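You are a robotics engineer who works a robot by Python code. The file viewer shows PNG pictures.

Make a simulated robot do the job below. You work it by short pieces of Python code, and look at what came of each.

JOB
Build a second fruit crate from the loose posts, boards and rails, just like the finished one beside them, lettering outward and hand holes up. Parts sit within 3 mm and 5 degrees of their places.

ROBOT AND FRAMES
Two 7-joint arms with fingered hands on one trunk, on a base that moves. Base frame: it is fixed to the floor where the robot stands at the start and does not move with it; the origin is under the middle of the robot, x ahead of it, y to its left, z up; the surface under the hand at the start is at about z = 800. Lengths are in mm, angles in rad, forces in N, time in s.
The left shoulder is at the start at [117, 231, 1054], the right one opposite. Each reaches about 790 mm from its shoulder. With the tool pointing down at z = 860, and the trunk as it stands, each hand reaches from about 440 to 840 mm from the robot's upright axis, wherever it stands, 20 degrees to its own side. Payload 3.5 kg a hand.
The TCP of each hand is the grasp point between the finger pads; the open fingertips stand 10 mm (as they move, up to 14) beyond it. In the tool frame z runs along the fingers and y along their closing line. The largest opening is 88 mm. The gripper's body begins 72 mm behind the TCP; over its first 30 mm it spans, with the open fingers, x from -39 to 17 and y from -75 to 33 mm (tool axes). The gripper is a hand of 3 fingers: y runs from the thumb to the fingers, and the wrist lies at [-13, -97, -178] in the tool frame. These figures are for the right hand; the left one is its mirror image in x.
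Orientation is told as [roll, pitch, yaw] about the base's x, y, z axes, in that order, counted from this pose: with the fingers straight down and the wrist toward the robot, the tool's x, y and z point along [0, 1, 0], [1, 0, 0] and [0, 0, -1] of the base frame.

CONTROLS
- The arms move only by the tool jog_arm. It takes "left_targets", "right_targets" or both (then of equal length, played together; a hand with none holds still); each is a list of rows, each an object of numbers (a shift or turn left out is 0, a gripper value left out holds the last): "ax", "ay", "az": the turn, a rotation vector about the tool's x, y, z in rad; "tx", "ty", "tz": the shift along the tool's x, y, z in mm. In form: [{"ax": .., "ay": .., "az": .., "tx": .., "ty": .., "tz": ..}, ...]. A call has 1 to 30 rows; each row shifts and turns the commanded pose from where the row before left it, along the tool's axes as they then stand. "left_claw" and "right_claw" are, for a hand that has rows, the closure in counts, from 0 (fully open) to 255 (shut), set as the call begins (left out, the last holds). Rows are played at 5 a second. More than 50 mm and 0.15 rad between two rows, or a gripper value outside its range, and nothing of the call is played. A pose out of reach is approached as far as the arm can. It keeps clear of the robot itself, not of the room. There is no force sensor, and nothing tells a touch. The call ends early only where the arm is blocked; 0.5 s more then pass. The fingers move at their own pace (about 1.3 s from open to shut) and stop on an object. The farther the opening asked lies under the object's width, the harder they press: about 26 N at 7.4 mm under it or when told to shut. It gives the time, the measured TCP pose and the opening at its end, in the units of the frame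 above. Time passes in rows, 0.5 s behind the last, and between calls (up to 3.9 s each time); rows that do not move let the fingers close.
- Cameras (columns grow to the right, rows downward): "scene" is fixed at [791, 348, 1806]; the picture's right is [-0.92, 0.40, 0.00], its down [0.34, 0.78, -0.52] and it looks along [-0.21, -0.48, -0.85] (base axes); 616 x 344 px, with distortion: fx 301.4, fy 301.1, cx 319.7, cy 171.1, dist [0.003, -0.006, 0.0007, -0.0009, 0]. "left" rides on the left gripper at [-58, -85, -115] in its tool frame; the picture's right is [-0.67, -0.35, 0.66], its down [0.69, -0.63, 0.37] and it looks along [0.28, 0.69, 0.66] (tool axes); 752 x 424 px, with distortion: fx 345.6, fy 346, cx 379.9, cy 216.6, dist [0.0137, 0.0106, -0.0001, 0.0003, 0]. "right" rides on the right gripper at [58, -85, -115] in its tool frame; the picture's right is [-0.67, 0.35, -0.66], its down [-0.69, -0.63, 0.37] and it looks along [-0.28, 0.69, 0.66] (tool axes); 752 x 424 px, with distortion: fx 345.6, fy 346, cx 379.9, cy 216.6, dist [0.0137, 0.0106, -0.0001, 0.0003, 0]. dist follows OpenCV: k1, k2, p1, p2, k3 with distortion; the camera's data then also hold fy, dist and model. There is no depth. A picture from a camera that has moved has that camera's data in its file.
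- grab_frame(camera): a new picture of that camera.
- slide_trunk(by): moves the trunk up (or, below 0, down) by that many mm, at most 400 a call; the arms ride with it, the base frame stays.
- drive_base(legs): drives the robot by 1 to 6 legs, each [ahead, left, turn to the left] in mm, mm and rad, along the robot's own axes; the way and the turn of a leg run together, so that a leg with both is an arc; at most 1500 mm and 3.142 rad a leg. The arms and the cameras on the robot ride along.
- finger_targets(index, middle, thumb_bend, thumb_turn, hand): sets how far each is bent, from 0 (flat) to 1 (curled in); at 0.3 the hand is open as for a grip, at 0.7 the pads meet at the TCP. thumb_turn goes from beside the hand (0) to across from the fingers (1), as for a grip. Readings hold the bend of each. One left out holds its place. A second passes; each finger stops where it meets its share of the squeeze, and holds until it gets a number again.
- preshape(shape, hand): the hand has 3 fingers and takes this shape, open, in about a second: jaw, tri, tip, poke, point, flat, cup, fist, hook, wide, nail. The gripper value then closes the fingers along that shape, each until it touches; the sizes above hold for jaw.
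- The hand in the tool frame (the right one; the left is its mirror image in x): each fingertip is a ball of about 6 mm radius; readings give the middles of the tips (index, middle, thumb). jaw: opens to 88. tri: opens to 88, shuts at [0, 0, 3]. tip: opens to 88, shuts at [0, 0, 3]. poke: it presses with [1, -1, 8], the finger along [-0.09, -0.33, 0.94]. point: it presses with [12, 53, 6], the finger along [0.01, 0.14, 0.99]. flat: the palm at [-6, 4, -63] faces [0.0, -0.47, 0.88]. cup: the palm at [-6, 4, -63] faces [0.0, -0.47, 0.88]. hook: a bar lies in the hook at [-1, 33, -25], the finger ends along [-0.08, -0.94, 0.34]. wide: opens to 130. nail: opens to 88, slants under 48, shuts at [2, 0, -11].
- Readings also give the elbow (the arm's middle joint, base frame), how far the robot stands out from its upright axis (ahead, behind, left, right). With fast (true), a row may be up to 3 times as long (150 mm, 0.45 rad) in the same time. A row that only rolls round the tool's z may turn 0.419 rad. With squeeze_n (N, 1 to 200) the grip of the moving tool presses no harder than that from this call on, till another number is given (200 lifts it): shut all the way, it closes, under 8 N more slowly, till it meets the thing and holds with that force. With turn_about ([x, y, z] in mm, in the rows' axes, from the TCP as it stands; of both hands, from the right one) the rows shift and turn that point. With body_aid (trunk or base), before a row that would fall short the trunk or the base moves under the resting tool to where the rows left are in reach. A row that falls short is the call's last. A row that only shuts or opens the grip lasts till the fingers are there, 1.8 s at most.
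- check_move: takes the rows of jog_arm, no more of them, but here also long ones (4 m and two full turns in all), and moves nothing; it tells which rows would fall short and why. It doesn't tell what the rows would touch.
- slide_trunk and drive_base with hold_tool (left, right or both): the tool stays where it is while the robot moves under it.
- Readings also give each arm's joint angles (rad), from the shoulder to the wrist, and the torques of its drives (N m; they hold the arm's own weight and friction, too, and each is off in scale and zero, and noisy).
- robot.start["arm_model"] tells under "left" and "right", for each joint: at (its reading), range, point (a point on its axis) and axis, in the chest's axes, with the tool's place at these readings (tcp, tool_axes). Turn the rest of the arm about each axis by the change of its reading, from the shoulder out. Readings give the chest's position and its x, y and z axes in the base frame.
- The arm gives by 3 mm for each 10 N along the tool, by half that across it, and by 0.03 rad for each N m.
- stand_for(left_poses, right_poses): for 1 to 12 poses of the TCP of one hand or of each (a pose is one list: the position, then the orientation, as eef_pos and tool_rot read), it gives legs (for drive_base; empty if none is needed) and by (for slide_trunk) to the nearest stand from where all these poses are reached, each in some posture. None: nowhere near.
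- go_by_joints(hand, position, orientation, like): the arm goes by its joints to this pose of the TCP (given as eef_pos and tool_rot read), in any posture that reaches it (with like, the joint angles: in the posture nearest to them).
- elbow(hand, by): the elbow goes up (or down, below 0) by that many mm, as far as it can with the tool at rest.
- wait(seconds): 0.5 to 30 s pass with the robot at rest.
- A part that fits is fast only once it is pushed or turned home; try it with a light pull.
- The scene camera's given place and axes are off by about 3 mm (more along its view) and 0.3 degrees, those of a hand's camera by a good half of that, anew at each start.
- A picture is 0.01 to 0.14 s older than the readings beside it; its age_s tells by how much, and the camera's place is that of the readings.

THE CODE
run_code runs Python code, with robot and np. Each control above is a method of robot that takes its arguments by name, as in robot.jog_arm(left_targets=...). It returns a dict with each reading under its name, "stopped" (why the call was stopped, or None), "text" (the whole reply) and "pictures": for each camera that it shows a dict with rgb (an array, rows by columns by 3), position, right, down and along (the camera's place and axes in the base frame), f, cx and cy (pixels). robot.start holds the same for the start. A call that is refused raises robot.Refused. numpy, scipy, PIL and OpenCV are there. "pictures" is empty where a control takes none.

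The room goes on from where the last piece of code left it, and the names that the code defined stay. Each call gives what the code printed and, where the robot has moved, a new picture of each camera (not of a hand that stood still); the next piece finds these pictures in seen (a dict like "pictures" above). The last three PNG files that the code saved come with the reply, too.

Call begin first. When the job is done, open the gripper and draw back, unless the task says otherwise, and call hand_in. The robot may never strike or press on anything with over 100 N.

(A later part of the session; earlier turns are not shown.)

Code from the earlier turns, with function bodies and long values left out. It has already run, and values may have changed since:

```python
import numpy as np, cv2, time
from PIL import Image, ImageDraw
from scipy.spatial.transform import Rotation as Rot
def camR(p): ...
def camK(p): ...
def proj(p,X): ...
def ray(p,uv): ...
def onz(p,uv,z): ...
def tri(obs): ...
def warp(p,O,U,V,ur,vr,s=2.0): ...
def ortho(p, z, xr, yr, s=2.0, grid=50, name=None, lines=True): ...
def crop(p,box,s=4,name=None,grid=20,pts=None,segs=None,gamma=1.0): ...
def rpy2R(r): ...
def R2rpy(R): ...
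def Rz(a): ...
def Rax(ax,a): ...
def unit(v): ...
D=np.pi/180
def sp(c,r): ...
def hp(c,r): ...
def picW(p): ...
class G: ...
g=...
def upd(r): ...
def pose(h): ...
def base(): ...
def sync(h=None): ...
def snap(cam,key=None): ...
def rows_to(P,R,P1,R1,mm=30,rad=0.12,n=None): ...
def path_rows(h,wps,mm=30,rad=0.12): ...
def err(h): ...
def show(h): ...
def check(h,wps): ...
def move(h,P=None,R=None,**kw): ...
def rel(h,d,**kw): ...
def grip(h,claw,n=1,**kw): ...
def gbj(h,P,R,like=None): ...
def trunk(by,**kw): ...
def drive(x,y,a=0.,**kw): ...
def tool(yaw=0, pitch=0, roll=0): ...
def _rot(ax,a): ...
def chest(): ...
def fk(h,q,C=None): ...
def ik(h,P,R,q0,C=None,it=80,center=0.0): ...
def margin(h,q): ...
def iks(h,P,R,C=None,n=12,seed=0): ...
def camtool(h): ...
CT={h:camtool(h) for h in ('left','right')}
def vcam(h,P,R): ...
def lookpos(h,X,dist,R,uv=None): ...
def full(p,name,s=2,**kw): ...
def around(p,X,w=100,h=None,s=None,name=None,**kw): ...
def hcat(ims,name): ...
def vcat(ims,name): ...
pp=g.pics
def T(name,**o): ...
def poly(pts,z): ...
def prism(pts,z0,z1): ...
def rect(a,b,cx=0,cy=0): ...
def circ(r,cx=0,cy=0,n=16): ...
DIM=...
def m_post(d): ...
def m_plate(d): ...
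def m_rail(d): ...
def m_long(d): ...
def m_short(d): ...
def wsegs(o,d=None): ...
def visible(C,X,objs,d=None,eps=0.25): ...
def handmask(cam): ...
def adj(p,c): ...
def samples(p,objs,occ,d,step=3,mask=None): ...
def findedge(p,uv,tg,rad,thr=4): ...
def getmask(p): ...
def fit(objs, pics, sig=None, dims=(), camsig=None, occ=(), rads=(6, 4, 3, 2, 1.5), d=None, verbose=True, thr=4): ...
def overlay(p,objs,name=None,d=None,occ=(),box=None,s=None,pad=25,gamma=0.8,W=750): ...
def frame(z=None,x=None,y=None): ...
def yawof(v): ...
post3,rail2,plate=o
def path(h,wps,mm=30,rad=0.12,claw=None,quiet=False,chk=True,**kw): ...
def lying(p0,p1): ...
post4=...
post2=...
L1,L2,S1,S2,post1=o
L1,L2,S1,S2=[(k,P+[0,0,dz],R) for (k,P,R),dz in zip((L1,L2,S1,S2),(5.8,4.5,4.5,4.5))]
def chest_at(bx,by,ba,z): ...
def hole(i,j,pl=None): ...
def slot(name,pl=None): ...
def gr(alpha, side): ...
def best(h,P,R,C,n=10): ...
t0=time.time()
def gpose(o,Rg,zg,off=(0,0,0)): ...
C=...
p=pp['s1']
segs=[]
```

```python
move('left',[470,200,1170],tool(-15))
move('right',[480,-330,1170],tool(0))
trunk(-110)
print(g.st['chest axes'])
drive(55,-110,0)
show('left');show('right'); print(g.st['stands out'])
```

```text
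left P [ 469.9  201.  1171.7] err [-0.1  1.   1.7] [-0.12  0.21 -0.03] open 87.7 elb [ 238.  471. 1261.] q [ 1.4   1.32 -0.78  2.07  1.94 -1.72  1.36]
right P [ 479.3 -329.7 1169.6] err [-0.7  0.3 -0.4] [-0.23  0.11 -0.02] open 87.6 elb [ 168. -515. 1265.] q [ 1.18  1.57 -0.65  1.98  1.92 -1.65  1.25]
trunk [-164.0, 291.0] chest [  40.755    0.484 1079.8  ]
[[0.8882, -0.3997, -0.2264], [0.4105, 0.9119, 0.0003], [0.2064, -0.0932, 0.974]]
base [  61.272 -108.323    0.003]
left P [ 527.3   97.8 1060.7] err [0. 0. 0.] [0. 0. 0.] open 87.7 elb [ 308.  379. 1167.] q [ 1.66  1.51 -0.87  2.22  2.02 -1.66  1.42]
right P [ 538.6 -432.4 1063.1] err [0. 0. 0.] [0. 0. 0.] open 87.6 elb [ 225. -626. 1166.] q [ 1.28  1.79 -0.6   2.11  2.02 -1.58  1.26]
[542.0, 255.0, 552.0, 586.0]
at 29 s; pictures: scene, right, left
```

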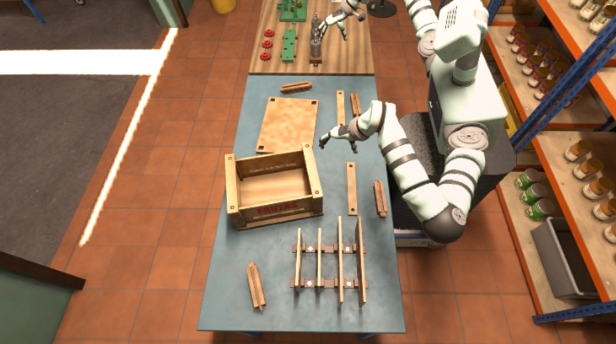

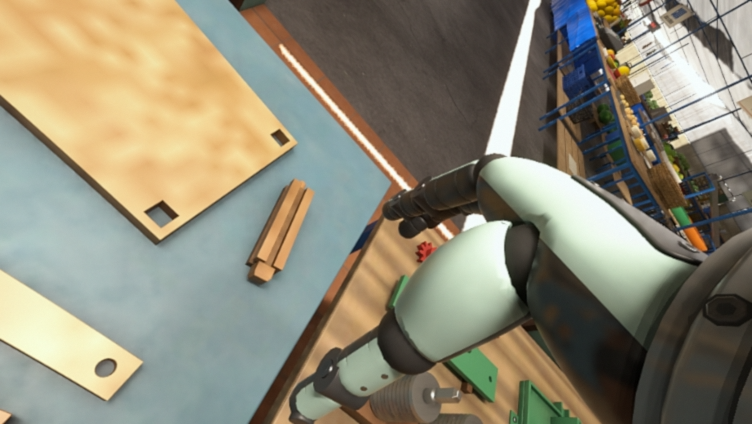

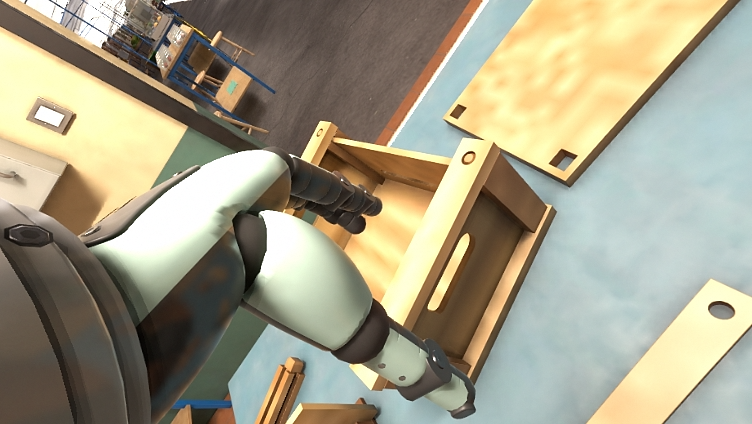

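```python
pr=snap('right','r7'); pl=snap('left','l7')
fit([plate,post4],[pr],sig=[[5,5,.5,0,0,2],[5,5,.5,0,0,2]],rads=(4,2,1.5))
fit([plate],[pl],sig=[[5,5,.5,0,0,2]],rads=(4,2,1.5))
lib6=r'''
def follow(h,q,wps,C=None,mm=25,rad=0.12):
    C=chest() if C is None else C
    P,R=fk(h,q,C)[:2]; qs=[np.array(q)]; at=[]
    for P1,R1 in wps:
        P1=P if P1 is None else np.asarray(P1,float); R1=R if R1 is None else R1
        rv=Rot.from_matrix(R.T@R1).as_rotvec(); n=max(1,int(np.ceil(max(np.linalg.norm(P1-P)/mm,np.linalg.norm(rv)/rad))))
        for i in range(1,n+1):
            q2,ok=ik(h,P+(P1-P)*i/n,R@Rot.from_rotvec(rv*i/n).as_matrix(),qs[-1],C,it=45,center=0.02)
            if not ok or np.abs(q2-qs[-1]).max()>0.7: return None,len(at)
            qs.append(q2)
        at.append(qs[-1]); P,R=P1,R1
    return np.array(qs),at
def branches(h,wps,C=None,n=14):
    C=chest() if C is None else C; out=[]
    for q in iks(h,wps[0][0],wps[0][1],C,n=n):
        if (fk(h,q,C)[2][3]-C[0])@C[1][:,1]*(1 if h=='left' else -1)<130: continue
        qs,at=follow(h,q,wps[1:],C)
        if qs is None: print(q.round(2),'fails at wp',at+1); continue
        m=min(margin(h,x) for x in qs); ez=min(fk(h,x,C)[2][3][2] for x in qs)
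        print(q.round(2),'OK margin %.2f min elbow z %d'%(m,ez),'end',qs[-1].round(2),'min|q6| %.2f'%np.abs(qs[:,5]).min()); out.append((m,q))
    return out
UP=np.array([0,0,1.])
'''
open('lib6.py','w').write(lib6); exec(lib6)
post4=('post',np.array([*post4[1][:2],815.9]),post4[2])
Rg=gr(0,1); Pp,Rp=gpose(post4,Rg,80); Pd,Rd=gpose(slot('FR'),Rg,80)
print(Pp,Pd)
b=branches('right',[(Pp+120*UP,Rp),(Pp,Rp),(Pp+150*UP,Rp),(Pd+100*UP-[50,0,0],Rd),(Pd,Rd)])
```

```text
fit inl ['549/595'] {}
   plate [ 721.08 -204.88  817.21] d [ 0.68  0.47  1.26  0.    0.   -0.05] sd [0.15 0.12 0.29 0.   0.   0.06]
   post [ 643.62 -438.21  814.99] d [ 1.52  0.7   0.01  0.    0.   -0.07] sd [0.39 0.17 0.47 0.   0.   0.13]
fit inl ['320/336'] {}
   plate [ 721.76 -204.22  816.94] d [ 1.36  1.12  0.99  0.    0.   -0.08] sd [0.21 0.16 0.35 0.   0.   0.05]
[ 719.868 -420.153  815.9  ] [ 801.432 -345.851  895.943]
[ 2.04  0.88 -1.99  1.14 -2.17  1.78 -1.73] fails at wp 3
[ 1.35  0.13  0.42  1.13  0.1  -2.43  1.88] fails at wp 4
[ 1.88  0.92 -1.67  1.14  1.96 -2.    2.6 ] fails at wp 3
[ 1.47  0.79 -0.81  1.13  2.72  2.59 -2.5 ] OK margin 0.14 min elbow z 868 end [ 0.97  0.27 -0.42  1.12  1.71  1.5  -0.56] min|q6| 1.50
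at 29 s; pictures: none, as the robot has not moved
```

```python
move('right',Pp+130*UP,Rp,mm=35,rad=0.14)
for c in (60,100,140,160,180,200,230): grip('right',c); print(c)
grip('right',80)
p=snap('right','r8')
o,_,_=fit([post4],[p],sig=[[5,5,.5,0,0,2]],rads=(4,2,1.5))
overlay(p,[o[0],plate],'a.png',box=(0,0,752,424),s=1.8)
```

```text
right P [ 722.4 -423.5  943.9] err [ 2.5 -3.4 -2. ] [0.18 0.22 0.1 ] open 87.6 elb [ 433. -473. 1108.] q [ 1.68  0.91 -1.23  1.15  1.86 -2.32  2.7 ]
right open 68.9 tips [[4.9, 41.5, 4.0], [-9.4, 39.2, 2.9], [0.1, -39.4, 3.5]] bend [0.38, 0.4, 0.39, 0.99]
60
right open 52.2 tips [[5.1, 31.8, 3.0], [-8.5, 31.6, 2.7], [-0.1, -32.8, 1.9]] bend [0.46, 0.46, 0.47, 0.99]
100
right open 40.1 tips [[4.7, 25.9, 2.7], [-8.9, 26.1, 4.0], [-1.1, -25.5, 1.5]] bend [0.52, 0.52, 0.51, 1.0]
140
right open 30.3 tips [[5.4, 20.3, 1.9], [-8.8, 22.1, 3.1], [0.2, -18.2, 2.0]] bend [0.57, 0.56, 0.58, 1.0]
160
right open 24.7 tips [[5.2, 18.3, 3.3], [-9.1, 18.7, 4.0], [0.2, -18.2, 2.0]] bend [0.59, 0.58, 0.59, 1.0]
180
right open 18.7 tips [[5.2, 14.9, 3.0], [-9.3, 15.7, 3.0], [-0.3, -12.6, 2.0]] bend [0.63, 0.62, 0.63, 1.0]
200
right open 8.2 tips [[5.1, 6.6, 1.3], [-8.9, 7.8, 1.9], [1.6, -3.2, -0.4]] bend [0.71, 0.69, 0.67, 1.0]
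230
right open 59.1 tips [[5.0, 36.4, 2.8], [-10.7, 36.4, 3.2], [-0.3, -36.3, 1.1]] bend [0.42, 0.43, 0.44, 0.99]
fit inl ['137/350'] {}
   post [ 641.86 -439.13  815.61] d [-0.24 -0.22 -0.29  0.    0.    0.  ] sd [0.21 0.27 0.47 0.   0.   0.16]
at 41 s; pictures: scene, right, left, a.png
```

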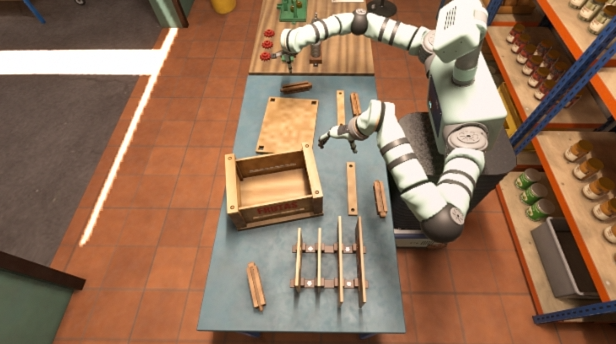

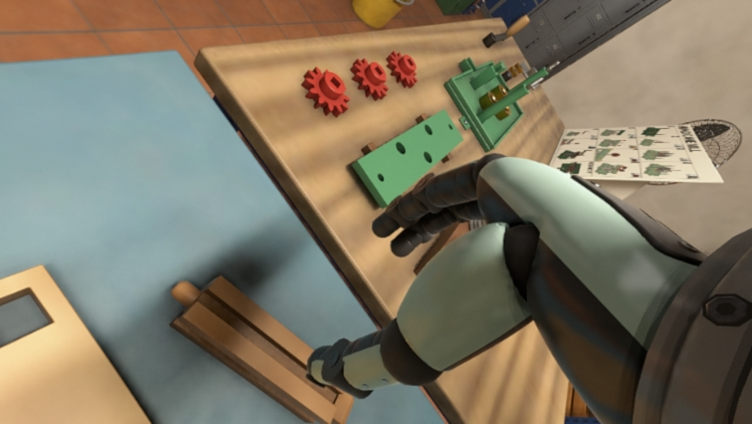

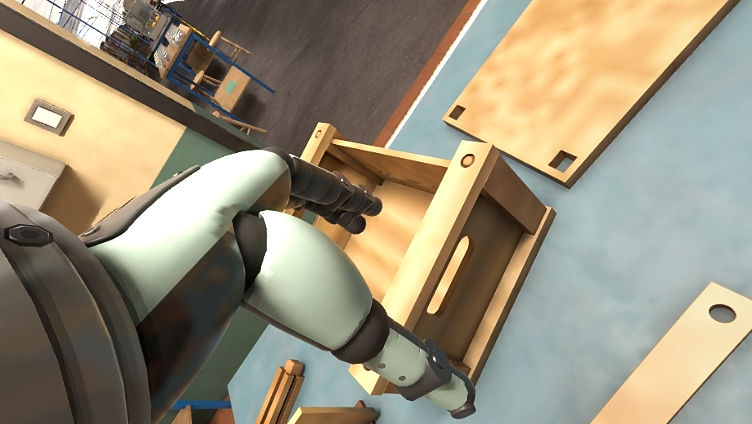

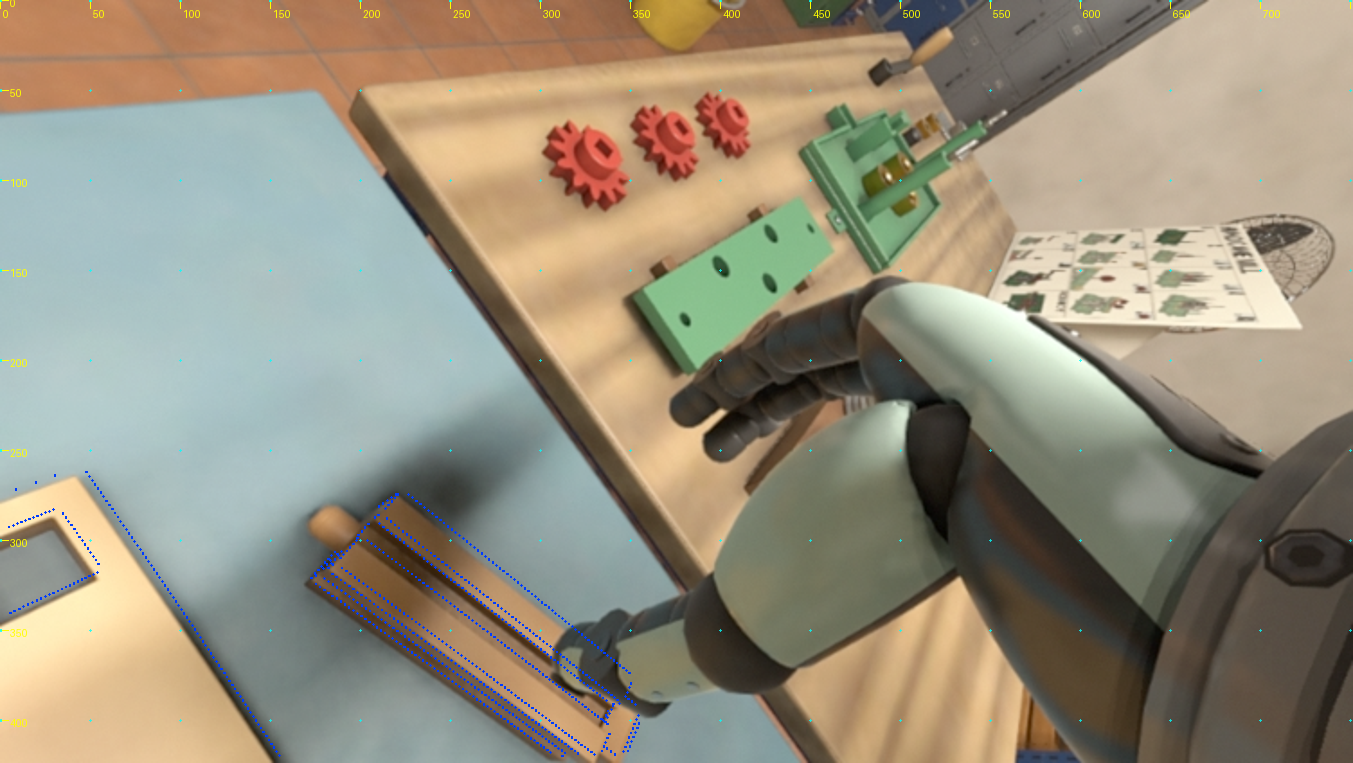

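```python
grip('right',0)
views=[]
for i,(yaw,pit,rol,X,dist) in enumerate([(-70,0,0,[740,-330,816],330),(-35,0,0,[720,-300,816],330),(20,10,0,[700,-300,816],300),(60,0,0,[700,-270,816],320),(90,0,0,[680,-280,816],300)]):
    R=tool(yaw,pit,rol); P=lookpos('right',X,dist,R,(190,190)); P[2]=max(P[2],960); print(P)
    t=check('right',[(P,R)])
    if 'every row' not in t: print(t[:200]); continue
    move('right',P,R,mm=40,rad=0.14); views.append(snap('right','rc%d'%i))
hcat([Image.fromarray(v['rgb'][:,:450]) for v in views[:3]],'a.png'); 
```

```text
right open 81.5 tips [[5.1, 48.5, 2.2], [-9.7, 48.7, 2.3], [-0.6, -50.5, 1.2]] bend [0.31, 0.31, 0.34, 0.98]
[ 623.006 -292.597  986.756]
right P [ 625.8 -297.4  983.9] err [ 2.8 -4.8 -2.9] [0.08 0.27 0.19] open 81.5 elb [ 412. -437. 1233.] q [ 2.18  0.9  -1.81  1.64  2.28 -2.12  3.03]
[ 602.71  -336.466  986.756]
right P [ 606.3 -340.2  985.2] err [ 3.5 -3.7 -1.6] [ 0.08  0.01 -0.09] open 81.5 elb [ 366. -538. 1206.] q [ 2.03  1.27 -1.61  2.01  1.84 -1.84  2.38]
[ 699.539 -399.753  969.091]
right P [ 702.3 -403.4  964.2] err [ 2.8 -3.6 -4.9] [0.54 0.17 0.16] open 81.5 elb [ 379. -550. 1143.] q [ 1.68  1.23 -1.28  1.34  2.05 -1.36  0.54]
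[ 747.946 -378.87   978.093]
right P [ 752.3 -382.1  974.8] err [ 4.4 -3.2 -3.3] [0.07 0.36 0.14] open 81.5 elb [ 431. -485. 1109.] q [ 1.63  0.93 -0.99  0.73  2.41 -1.62 -0.44]
[ 773.58  -340.61   960.765]
right hand would fall short: row 1 (row 1: the arm is stretched; short by 34.0 mm and 0.367 rad; no clear posture reaches the last pose from here; it does with the base 100.0 mm ahead and 0.0 to the l
at 54 s; pictures: scene, right, a.png
```

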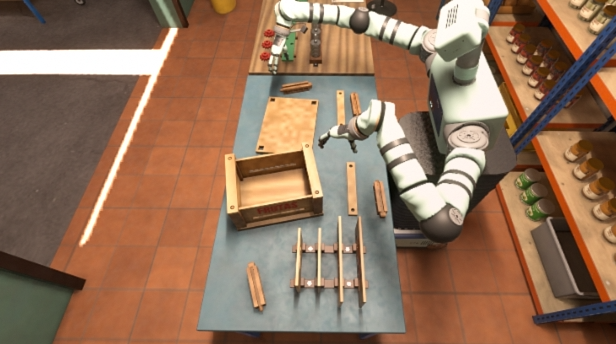

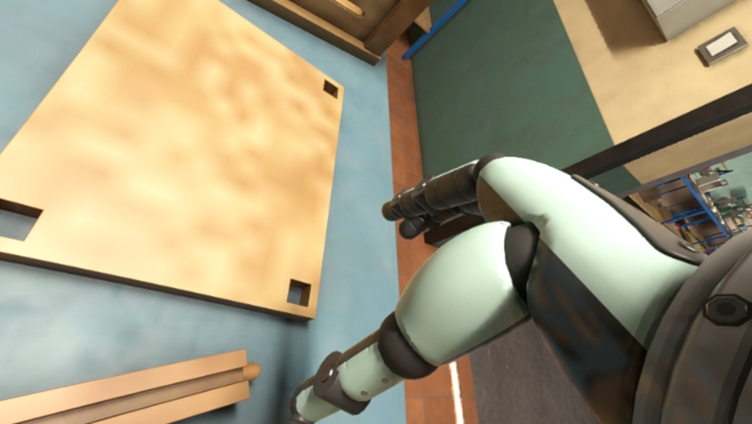

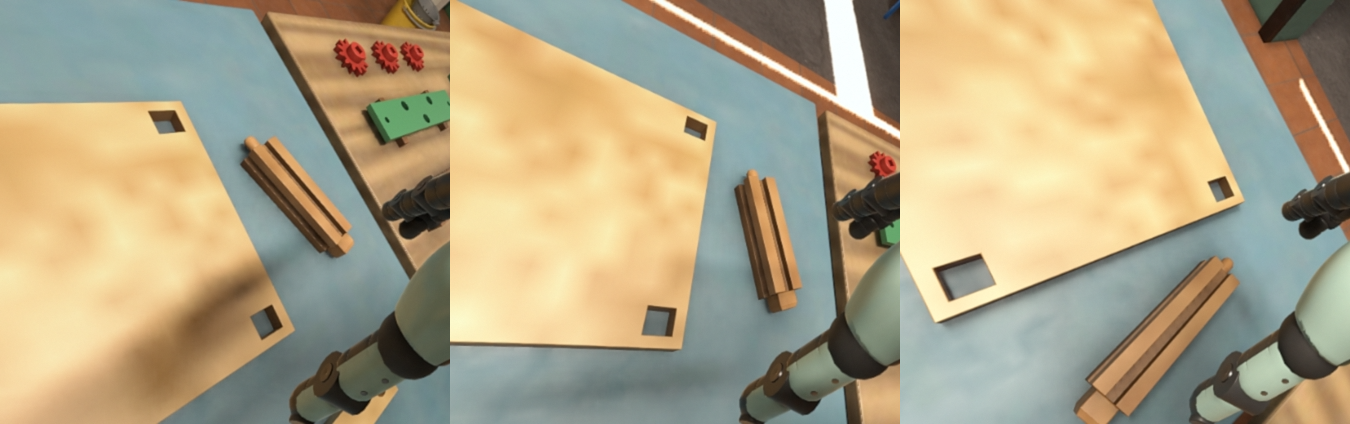

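```python
src=open('lib4.py').read()
src=src.replace("d=None,verbose=True,thr=4):\n    # objs","d=None,verbose=True,thr=4,mount=None):\n    # objs")
src=src.replace("np.full(len(dims),5.),cs.ravel()]","np.full(len(dims),5.),cs.ravel(),np.zeros(6) if mount is None else mount]")
src=src.replace("c=x[6*n+len(dims):].reshape(-1,6)\n        return o,dd,[adj(p,c[j]) if cs[j].any() else p for j,p in enumerate(pics)]",
 "c=x[6*n+len(dims):-6].reshape(-1,6); m=x[-6:]\n        return o,dd,[adj(p,c[j]+np.r_[m[:3]@CR[j],m[3:]@CR[j]]) if (cs[j].any() or mount is not None) else p for j,p in enumerate(pics)]")
src=src.replace("    def un(x):","    CR=[camR(p) for p in pics]\n    def un(x):")
src=src.replace("x[6*n+len(dims):].reshape(-1,6).round(2).tolist())","x[6*n+len(dims):-6].reshape(-1,6).round(2).tolist())\n        if mount is not None: print('   mount',x[-6:].round(3),'sd',sd[-6:].round(3))\n    g.x=x; g.sd=sd; g.inl=[((np.abs(a)<0.7).sum(),da[5] if da else 0) for a,da in zip(r,data)]")
src=src.replace("{k:round(dd[k],2) for k in dims}","{k:float(round(dd[k],2)) for k in dims}")
keep=dict(DIM); open('lib4.py','w').write(src); exec(src); DIM.update(keep)
ks=['r1','r2','r3','r4','r5','r6','r7','rc0','rc1','rc2','rc3']
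t0=time.time()
o,dd,ps=fit([plate,post4,post3,rail2],[pp[k] for k in ks],sig=[[10,10,3,0.3,0.3,5]]+[[10,10,3,0,0,5]]*3,dims=['pw','pl','gw','gd','tw','tl','bl','bw','bt','hx','hy','hw','rl','rw','rt','rh','rr'],camsig=[.5,.5,.5,.08,.08,.08],mount=[2,2,2,.2,.2,.2],rads=(6,3,1.5))
print(time.time()-t0)
```

```text
fit inl ['963/1098', '1327/1381', '1327/1375', '1273/1296', '1121/1157', '1229/1353', '708/794', '448/531', '504/552', '791/868', '835/884'] {'pw': 31.52, 'pl': 119.19, 'gw': 9.4, 'gd': 7.83, 'tw': 19.67, 'tl': 15.92, 'bl': 303.05, 'bw': 223.18, 'bt': 16.89, 'hx': 132.64, 'hy': 92.73, 'hw': 20.94, 'rl': 221.14, 'rw': 31.86, 'rt': 12.96, 'rh': 92.76, 'rr': 6.54}
   plate [ 720.85 -203.08  816.38] d [ 0.45  2.26  0.44  0.02 -0.09  0.07] sd [0.46 0.44 1.16 0.06 0.06 0.09]
   post [ 644.1  -436.15  814.47] d [ 2.    2.76 -1.43  0.    0.   -0.02] sd [0.42 0.4  1.15 0.   0.   0.1 ]
   post [ 437.21 -370.9   815.51] d [ 1.44  2.59 -0.18  0.    0.    0.02] sd [0.43 0.47 1.15 0.   0.   0.09]
   rail [ 497.77 -298.04  799.93] d [1.26 2.45 0.06 0.   0.   0.02] sd [0.4  0.43 1.15 0.   0.   0.09]
   cams [[0.3, 0.12, 0.76, 0.02, -0.08, 0.04], [0.1, -0.04, 0.44, 0.01, 0.03, 0.03], [-0.31, -0.51, -0.22, -0.03, 0.04, -0.02], [0.74, -0.17, 0.47, -0.01, -0.02, 0.04], [-0.24, 0.49, 0.5, 0.1, -0.03, 0.0], [0.13, -0.15, 0.26, -0.04, -0.08, 0.01], [-0.19, -0.01, 0.1, -0.05, 0.02, 0.05], [-0.03, 0.11, -1.3, 0.12, 0.04, -0.03], [0.26, 0.11, -0.91, 0.02, 0.05, -0.02], [-0.49, -0.17, 0.25, 0.01, 0.06, -0.13], [-0.27, 0.2, -0.32, 0.02, -0.07, -0.0]]
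   mount [-1.931 -2.7    1.057 -0.148 -0.013 -0.069] sd [0.835 0.597 0.914 0.068 0.053 0.071]
50.42510676383972
at 54 s; pictures: none, as the robot has not moved
```

```python
DIM.update({k:float(v) for k,v in dd.items()}); plate,post4,post3,rail2=o
plate=('plate',np.array([*plate[1][:2],816.6]),Rz(yawof(plate[2][:,0])*D))
post4=('post',np.array([*post4[1][:2],815.4]),post4[2])
g.mount={'right':g.x[-6:].copy(),'left':np.zeros(6),'scene':np.zeros(6)}
lib7=r'''
def corr(p):
    m=g.mount[p['cam']]; M=camR(p); return adj(p,np.r_[m[:3]@M,m[3:]@M])
def snap(cam,key=None,raw=False):
    r=robot.grab_frame(camera=cam); upd(r); p=picW(r['pictures'][cam]); p['cam']=cam
    p['tcp']={h:pose(h) for h in ('left','right')}; p['tips']={h:np.array(g.st[h+'_fingertips']) for h in ('left','right')}
    if not raw: p=corr(p)
    if key: g.pics[key]=p
    return p
def go(h,P=None,R=None,tol=0.9,via=(),**kw):
    sync(h); P=g.cmd[h][0] if P is None else np.asarray(P,float); R=g.cmd[h][1] if R is None else R
    q=kw.pop('quiet',False)
    path(h,list(via)+[(P,R)],quiet=True,**kw); kw.pop('claw',None)
    for k in range(2):
        e=err(h)
        if np.linalg.norm(e[0])<tol and np.linalg.norm(e[1])<0.45: break
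        if np.linalg.norm(e[0])>12: print('LARGE ERROR'); break
        sync(h); path(h,[(P,R)],quiet=True,chk=False,**kw)
    if not q: show(h)
def torq(h): return np.array(g.st[h+'_joint torques'])
'''
open('lib7.py','w').write(lib7); exec(lib7)
Pp,Rp=gpose(post4,Rg,80,(0,0,-2.5)); print(Pp)
go('right',Pp+70*UP,Rp,via=[([650,-380,980],tool(0))],mm=40,rad=0.14)
grip('right',85)
p=snap('right','r9')
overlay(p,[post4,plate],'a.png',box=(0,100,560,424),s=2.4)
```

```text
[ 721.875 -417.415  817.9  ]
right P [ 722.9 -418.2  887.8] err [ 1.  -0.8 -0.1] [-0.35 -0.26  0.  ] open 81.1 elb [ 440. -462. 1129.] q [ 1.78  0.88 -1.65  1.15  1.87 -1.94  2.63]
right open 57.5 tips [[5.0, 35.1, 2.6], [-9.4, 34.5, 2.9], [-0.1, -36.0, 2.3]] bend [0.44, 0.43, 0.44, 0.99]
at 63 s; pictures: scene, right, a.png
```

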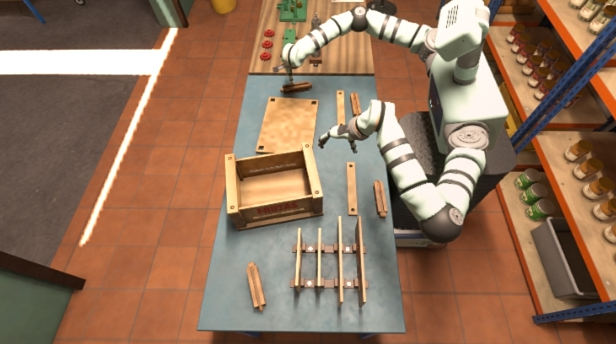

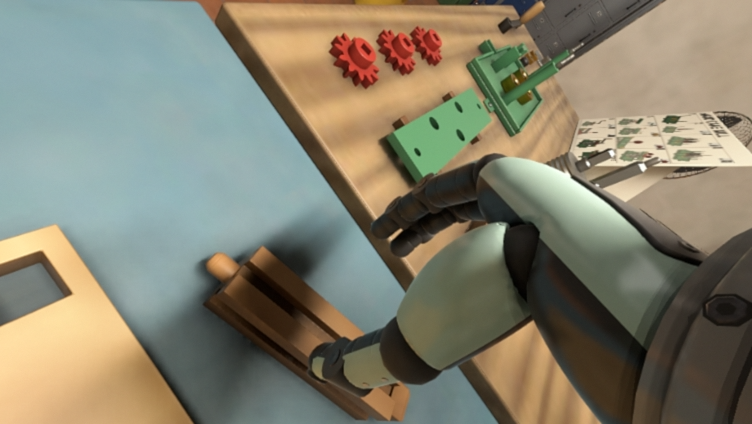

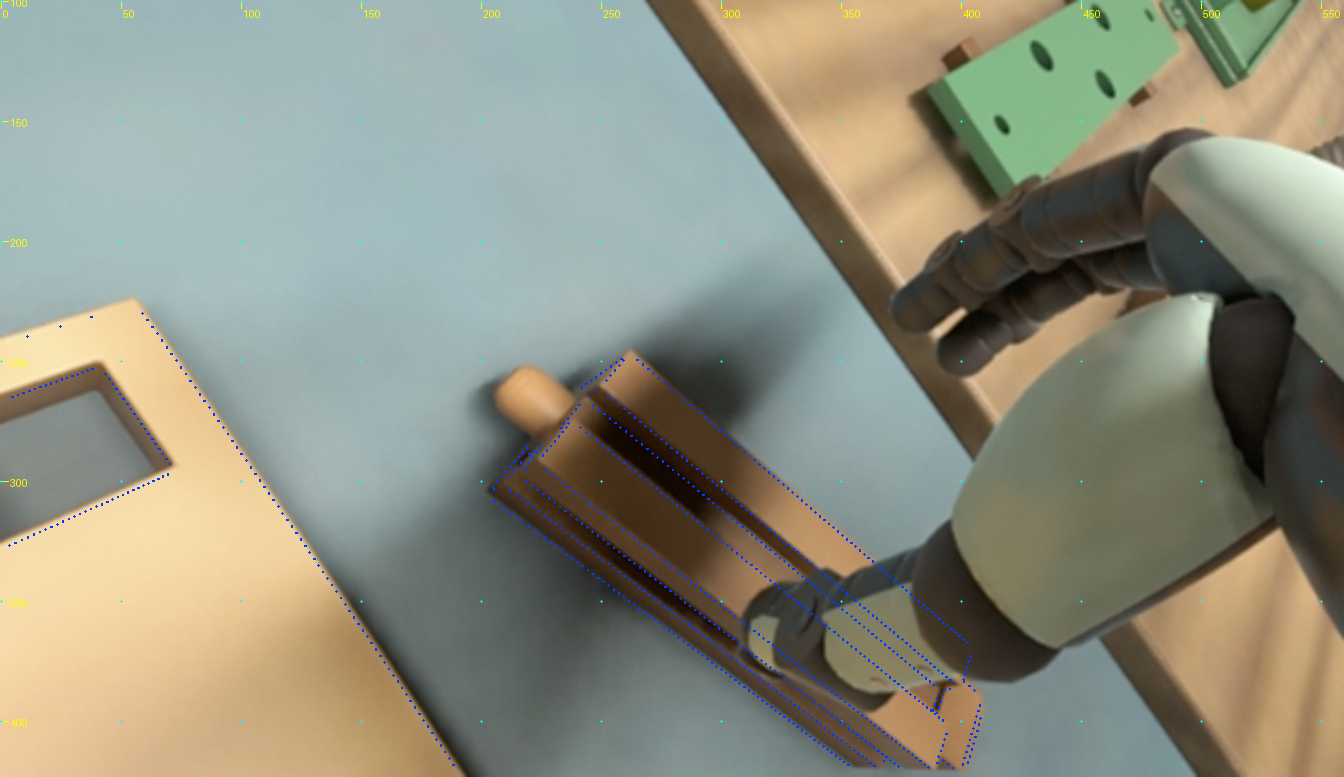

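```python
go('right',Pp+25*UP,Rp,mm=20)
go('right',Pp,Rp,mm=10)
snap('right','r10')
grip('right',255,squeeze_n=20); show('right')
snap('right','r11')
rel('right',[0,0,40],mm=10)
p=snap('right','r12'); print(g.st['right_opening'],g.st['right_fingertips'])
full(p,'a.png')
```

```text
right P [ 719.2 -417.   845.4] err [-2.7  0.4  2.5] [-0.32 -0.14  0.  ] open 57.5 elb [ 437. -460. 1108.] q [ 1.71  0.85 -1.65  1.14  1.8  -1.86  2.65]
right P [ 720.1 -416.8  817.7] err [-1.8  0.6 -0.2] [ 0.12 -0.03  0.29] open 57.5 elb [ 440. -458. 1088.] q [ 1.66  0.82 -1.65  1.11  1.74 -1.8   2.62]
right open 24.9 tips [[5.2, 16.7, 2.4], [-9.0, 18.0, 3.5], [0.1, -18.7, 1.4]] bend [0.6, 0.59, 0.56, 1.0]
right P [ 719.8 -416.7  817.6] err [-2.1  0.7 -0.3] [ 0.12 -0.03  0.29] open 24.9 elb [ 441. -460. 1090.] q [ 1.66  0.83 -1.65  1.12  1.75 -1.81  2.63]
right P [ 720.8 -416.2  858.2] err [-1.1  1.2  0.3] [ 0.12 -0.03  0.29] open 24.1 elb [ 437. -461. 1113.] q [ 1.73  0.86 -1.66  1.14  1.82 -1.86  2.63]
24.1 [[5.2, 16.7, 2.4], [-9.0, 18.0, 3.5], [0.1, -18.7, 1.4]]
at 71 s; pictures: scene, right, a.png
```

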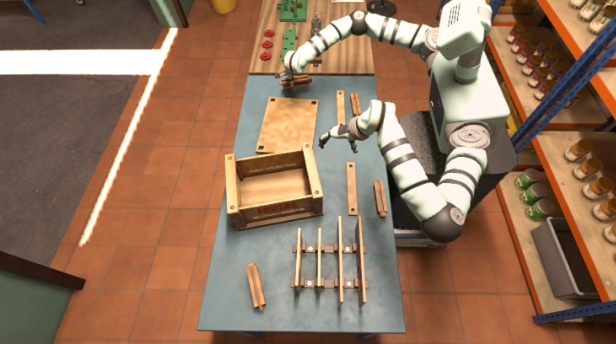

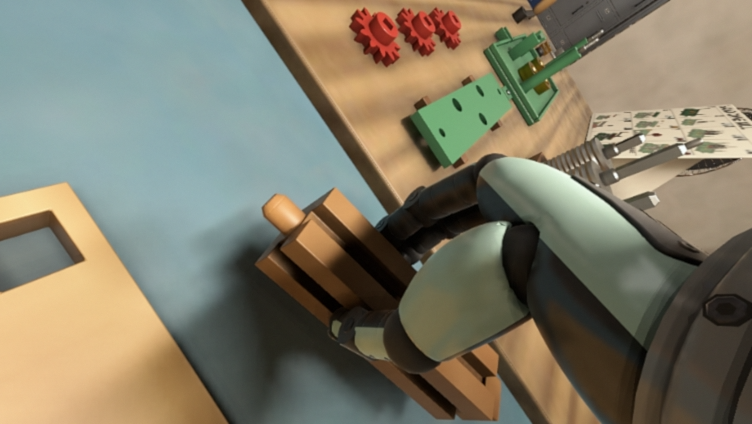

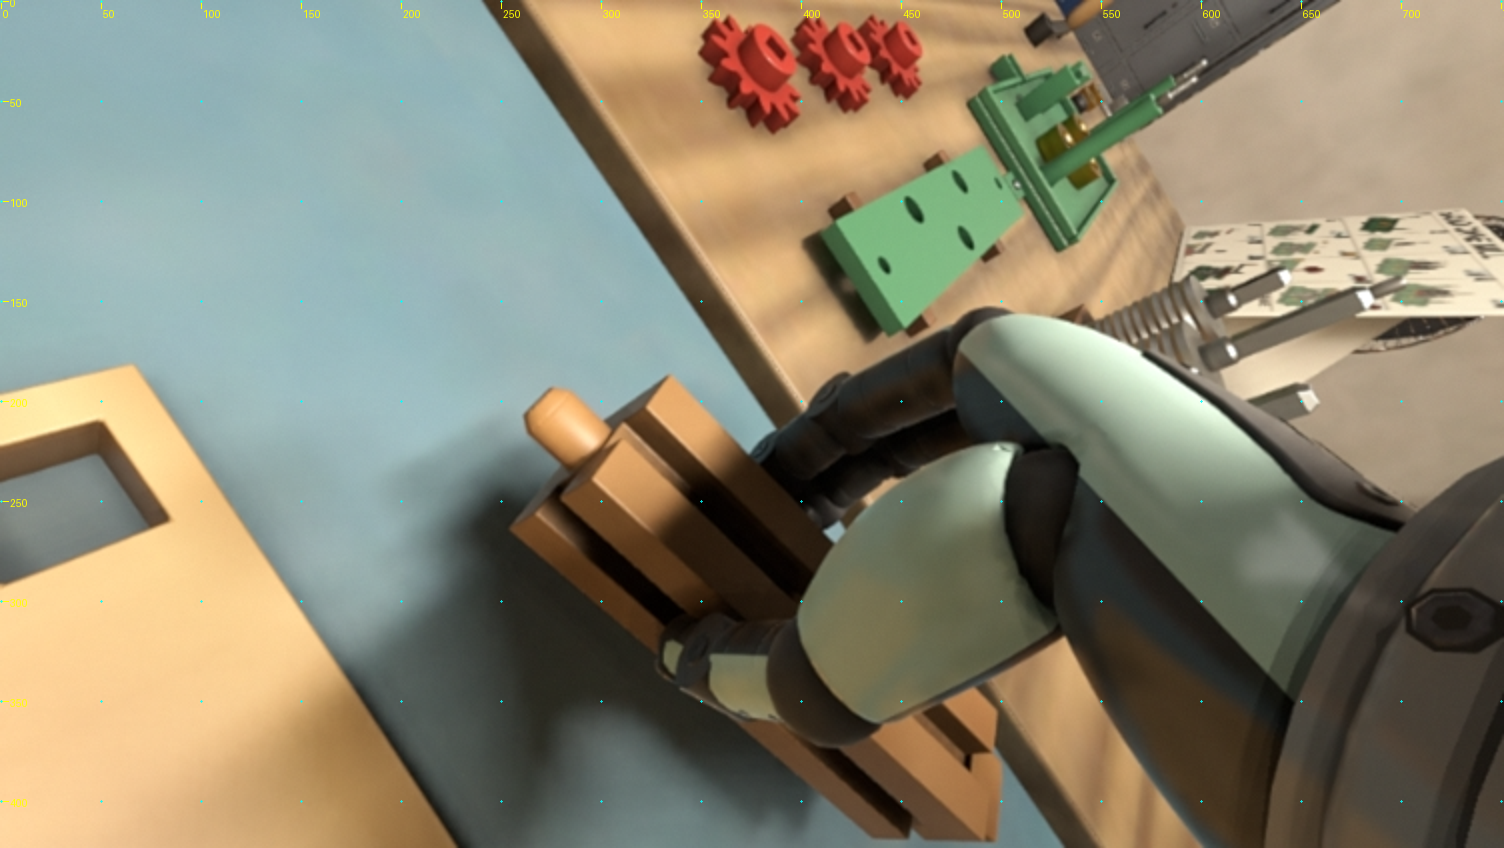

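```python
lib8=r'''
HB=[(475,156),(495,150),(535,160),(600,185),(660,225),(700,250),(752,222),(752,424),(570,424),(530,322),(435,368),(415,378),(392,366)]
HMASK={'post':HB+[(370,362),(345,349),(327,338),(326,320),(333,310),(355,304),(397,307),(402,288),(415,268),(398,262),(374,232),(380,215),(400,200),(412,186),(428,184)]}
def mkmask(cam,kind):
    m=np.zeros((424,752),np.uint8); pts=np.array(HMASK[kind])
    if cam=='left': pts=np.c_[761-pts[:,0],pts[:,1]]
    cv2.fillPoly(m,[pts.astype(np.int32)],1)
    if cam=='left': m[200:,:20]=1
    return cv2.dilate(m,np.ones((7,7),np.uint8))>0
def totool(o,PR): P,R=PR; return (o[0],R.T@(o[1]-P),R.T@o[2])
def toworld(o,PR): P,R=PR; return (o[0],P+R@o[1],R@o[2])
def tcp_for(oh,od): R=od[2]@oh[2].T; return od[1]-R@oh[1],R
def rv(R): return Rot.from_matrix(R).as_rotvec()/D
def odiff(a,b): return a[1]-b[1], rv(a[2]@b[2].T)
def shifted(o,d,R=None): return (o[0],o[1]+np.asarray(d,float),o[2] if R is None else R@o[2])
'''
open('lib8.py','w').write(lib8); exec(lib8)
p=pp['r12']; p['mask']=mkmask('right','post')
h0=totool(post4,pp['r11']['tcp']['right'])
o,_,_=fit([toworld(h0,p['tcp']['right'])],[p],sig=[[5,5,5,8,8,8]],rads=(10,6,4,2.5,1.5))
held=totool(o[0],p['tcp']['right']); print(held[1],rv(held[2]@Rg))
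overlay(p,o,'a.png',W=1000)
```

```text
fit inl ['417/456'] {}
   post [ 644.49 -433.84  853.45] d [-0.57  1.77 -2.55  1.3  -1.25  0.48] sd [0.07 0.09 0.11 0.13 0.11 0.08]
[-78.289  -1.066   4.671] [ 0.848  1.467 -0.189]
at 71 s; pictures: a.png
```

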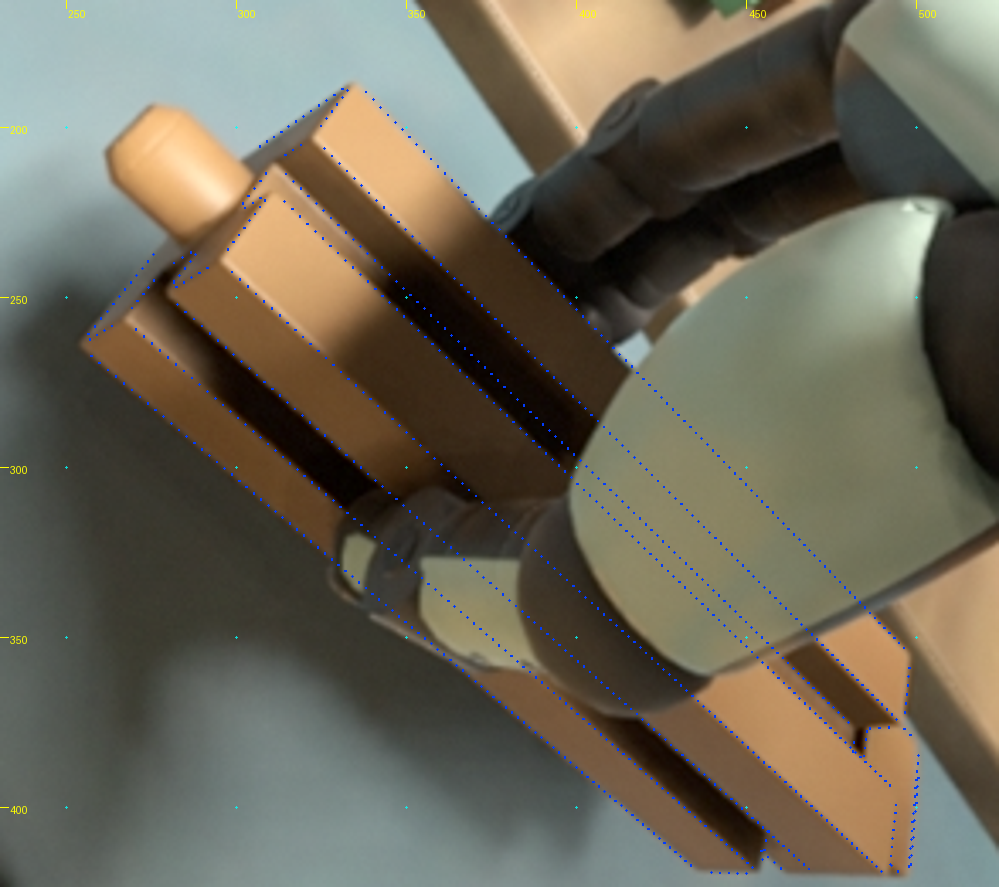

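```python
go('right',[690,-400,1020],None,mm=25)
Pd,Rd=tcp_for(held,slot('FR')); print(Pd)
for q in iks('right',Pd+40*UP,Rd,n=30): 
    pts=fk('right',q)[2]; print(q.round(2),round(margin('right',q),2),pts[3].round(0),pts[5].round(0))
sync('right')
for wps in ([([700,-350,1020],tool(-5)),(Pd+[-50,0,110],Rd),(Pd+40*UP,Rd)],[(Pd+[-50,0,110],Rd),(Pd+40*UP,Rd)],
            [([700,-350,1020],tool(30)),([720,-330,1020],Rz(50*D)@Rd),(Pd+[-50,0,110],Rd),(Pd+40*UP,Rd)]):
    print(check('right',wps)[:300]); qs,at=follow('right',g.st['right_joint angles'],wps); print(None if qs is None else (np.round(at,2),min(margin('right',x) for x in qs)))
```

```text
right P [ 690.2 -400.  1019.5] err [ 0.2 -0.  -0.5] [0. 0. 0.] open 0.0 elb [ 411. -469. 1210.] q [ 2.05  0.99 -1.68  1.3   2.17 -2.21  2.76]
[ 799.066 -344.231  894.979]
[ 1.13  0.49 -0.82  1.21  1.98  1.83 -0.62] 0.88 [ 409. -412.  936.] [ 632. -230.  927.]
[ 1.46  0.64 -1.46  1.22  0.61 -2.01 -2.15] 0.85 [ 443. -423. 1025.] [ 632. -230.  927.]
[ 0.95  0.15 -0.22  1.2   1.63  1.43 -0.72] 0.55 [ 372. -342.  876.] [ 632. -230.  927.]
[ 1.99  0.38 -2.54  1.21 -2.81  1.66  0.42] 0.03 [ 459. -319. 1139.] [ 632. -230.  927.]
every row is in reach
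right fingertips at the last pose, as now bent (base frame): [[591.0, -643.0, 939.0], [590.0, -642.0, 925.0], [590.0, -641.0, 933.0]]
None
right hand would fall short: row 2, 3, 4 (row 2: joint 3, 7 at its end (1 is at the shoulder); short by 28.0 mm and 0.559 rad; another posture of the arm reaches the last pose; with body_aid the robot looks for a place from which the rows are in reach)
right fingertips at the last pose, as now bent 
None
every row is in reach
right fingertips at the last pose, as now bent (base frame): [[591.0, -643.0, 939.0], [590.0, -642.0, 925.0], [590.0, -641.0, 933.0]]
None
at 74 s; pictures: scene, right
```

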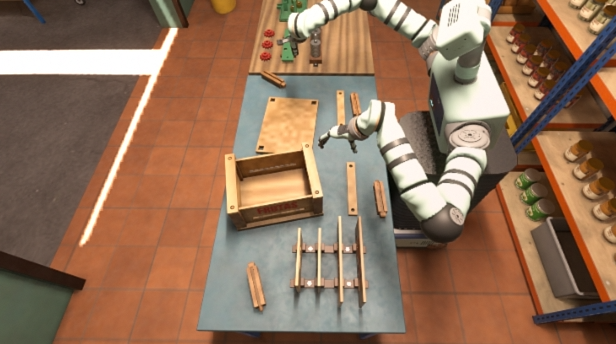

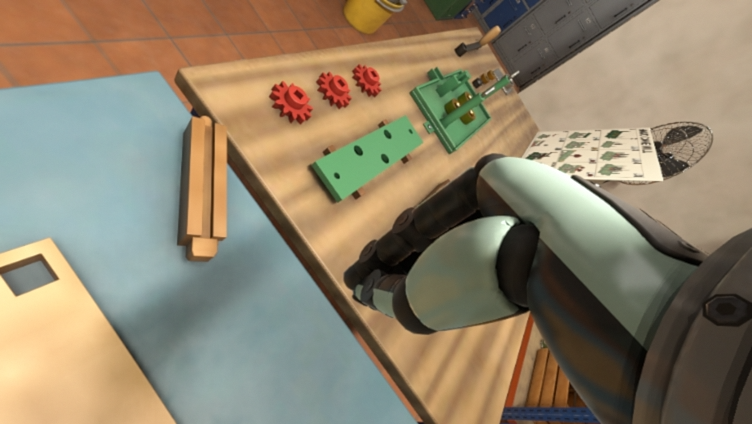

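```python
grip('right',0)
p=snap('right','r13'); s=snap('scene','s2')
crop(p,(150,90,280,280),s=5,name='a.png',grid=10)
crop(s,(235,50,335,120),s=9,name='b.png',grid=10)
print(onz(p,[(187,233),(225,237),(191,118),(226,124)],831.5))
```

```text
right open 83.3 tips [[5.3, 49.8, 1.8], [-8.7, 49.8, 2.8], [0.1, -50.4, 0.6]] bend [0.3, 0.3, 0.33, 0.97]
[[ 775.869 -432.997  831.5  ]
 [ 757.184 -456.916  831.5  ]
 [ 869.079 -501.69   831.5  ]
 [ 854.118 -530.227  831.5  ]]
at 79 s; pictures: scene, right, a.png, b.png
```

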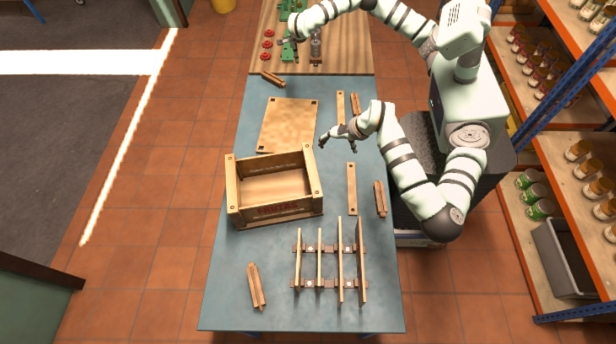

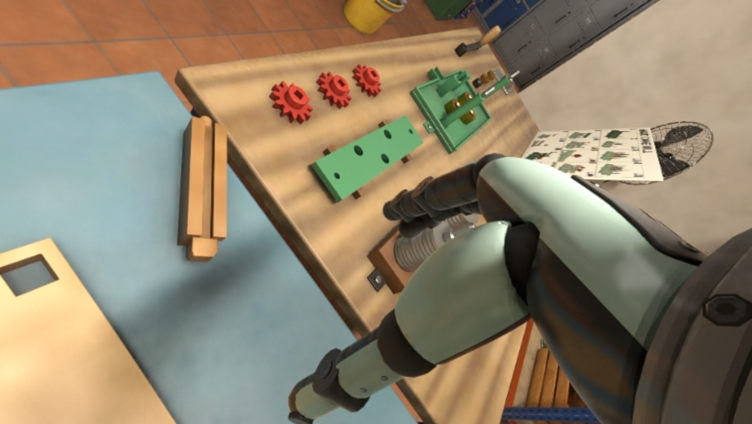

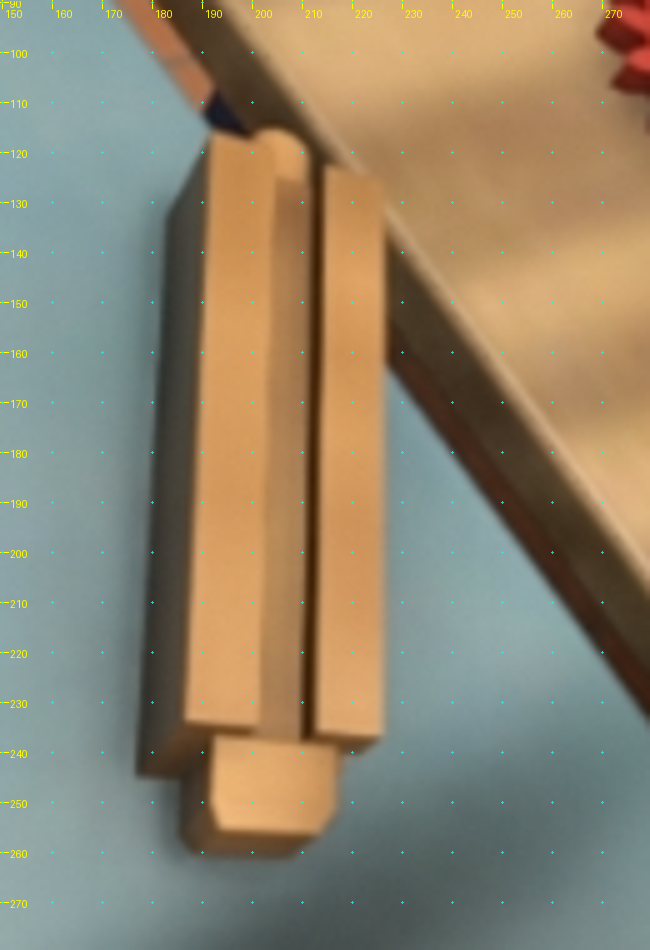

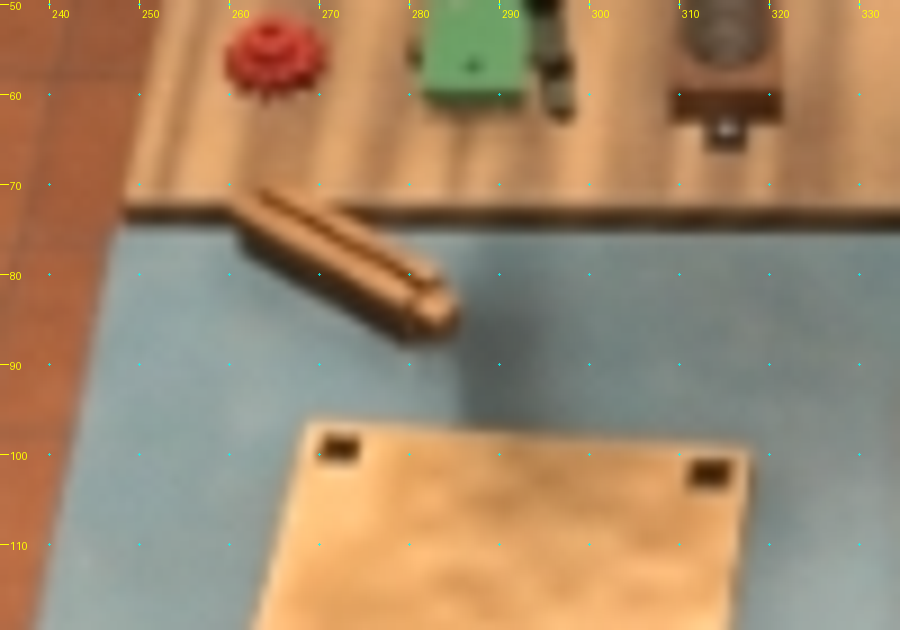

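```python
a=onz(pp['r13'],[(187,233),(225,237),(191,118),(226,124)],831.2)
z=unit((a[2]+a[3]-a[0]-a[1])*[1,1,0])
post4=('post',np.array([*((a[0]+a[1])/2)[:2],815.4]),frame(z=z,x=UP))
(post4,_),_,ps=fit([post4,plate],[pp['r13']],sig=[[5,5,.5,0,0,5],[0]*6],camsig=[1,1,1,.1,.1,.1],rads=(4,2,1.5))
lib9=r'''
def looks(h,X,d,dist,uv=None,C=None,zmin=900,n=12,verbose=True):
    if uv is None: uv=(200,200) if h=='right' else (560,200)
    r=ray(vcam(h,np.zeros(3),np.eye(3)),uv)[0]; d=unit(d); out=[]
    A=Rot.align_vectors([d],[r])[0].as_matrix(); q0=np.array(g.st[h+'_joint angles'])
    for a in np.arange(n)*2*np.pi/n:
        R=Rax(d,a)@A; P=np.asarray(X,float)-d*dist-R@CT[h][0]
        if P[2]<zmin or (P+R@[0,-97,-178])[2]<zmin+30: continue
        qs,at=follow(h,q0,[(P,R)],C,mm=50,rad=0.2)
        if qs is None: continue
        out.append((np.linalg.norm(rv(R@pose(h)[1].T)),P,R,qs[-1]))
    out.sort(key=lambda o:o[0])
    if verbose:
        for o in out: print(round(o[0]),o[1].round(0),'wrist',(o[1]+o[2]@[0,-97,-178]).round(0),'rpy',(R2rpy(o[2])/D).round(0),o[3].round(2),'elb',fk(h,o[3],C)[2][3].round(0))
    return out
'''
open('lib9.py','w').write(lib9); exec(lib9)
go('right',[640,-300,1030],tool(0),mm=40,rad=0.14)
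grip('right',160)
L=looks('left',[640,-300,1060],[0,-1,0],210,zmin=1000)
```

```text
fit inl ['368/383'] {}
   post [ 766.06 -443.31  815.4 ] d [-0.5   1.78 -0.    0.    0.   -0.08] sd [0.24 0.28 0.46 0.   0.   0.1 ]
   plate [ 720.85 -203.08  816.6 ] d [0. 0. 0. 0. 0. 0.] sd [0. 0. 0. 0. 0. 0.]
   cams [[0.01, 1.17, -0.2, 0.08, -0.01, -0.02]]
right P [ 639.8 -298.7 1031.4] err [-0.2  1.3  1.4] [ 0.06  0.29 -0.08] open 83.3 elb [ 373. -541. 1177.] q [ 1.79  1.24 -1.21  1.86  1.77 -1.62  1.56]
right open 32.3 tips [[4.2, 21.9, 2.8], [-7.9, 23.0, 3.3], [0.2, -21.0, 1.9]] bend [0.57, 0.55, 0.56, 1.0]
78 [ 697. -226. 1016.] wrist [ 687.  -24. 1031.] rpy [-65. -31. -34.] [ 1.36  0.17 -0.3   0.79  2.24 -1.12 -0.1 ] elb [435.  92. 979.]
82 [ 711. -226. 1050.] wrist [ 696.  -24. 1058.] rpy [-38. -53. -53.] [ 1.45  0.15 -0.2   0.69  2.3  -1.2  -0.63] elb [ 443.   79. 1007.]
95 [ 707. -226. 1087.] wrist [ 689.  -24. 1086.] rpy [  17.  -61. -100.] [ 1.47  0.16 -0.19  0.78  2.34 -1.23 -1.05] elb [ 445.   83. 1013.]
112 [ 684. -226. 1117.] wrist [ 669.  -24. 1107.] rpy [  62.  -45. -137.] [ 1.43  0.22 -0.26  0.99  2.37 -1.22 -1.45] elb [ 445.  100. 1004.]
133 [ 650. -226. 1131.] wrist [ 642.  -24. 1116.] rpy [  83.  -21. -149.] [ 1.96  0.7  -1.66  1.24  0.44  0.98 -0.28] elb [ 447.  178. 1171.]
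136 [ 573. -226. 1033.] wrist [ 591.  -24. 1034.] rpy [-163.   61.  -80.] [ 1.23  0.57 -0.82  1.59  2.32 -0.81  2.26] elb [421. 209. 971.]
156 [ 613. -226. 1127.] wrist [ 614.  -24. 1109.] rpy [  98.    5. -151.] [ 1.76  0.76 -1.32  1.45  0.02  0.78 -0.48] elb [ 446.  211. 1125.]
158 [ 569. -226. 1070.] wrist [ 584.  -24. 1062.] rpy [ 142.   53. -127.] [ 1.34  0.65 -0.89  1.64  2.53 -0.76  2.7 ] elb [ 431.  219. 1006.]
at 84 s; pictures: scene, right
```

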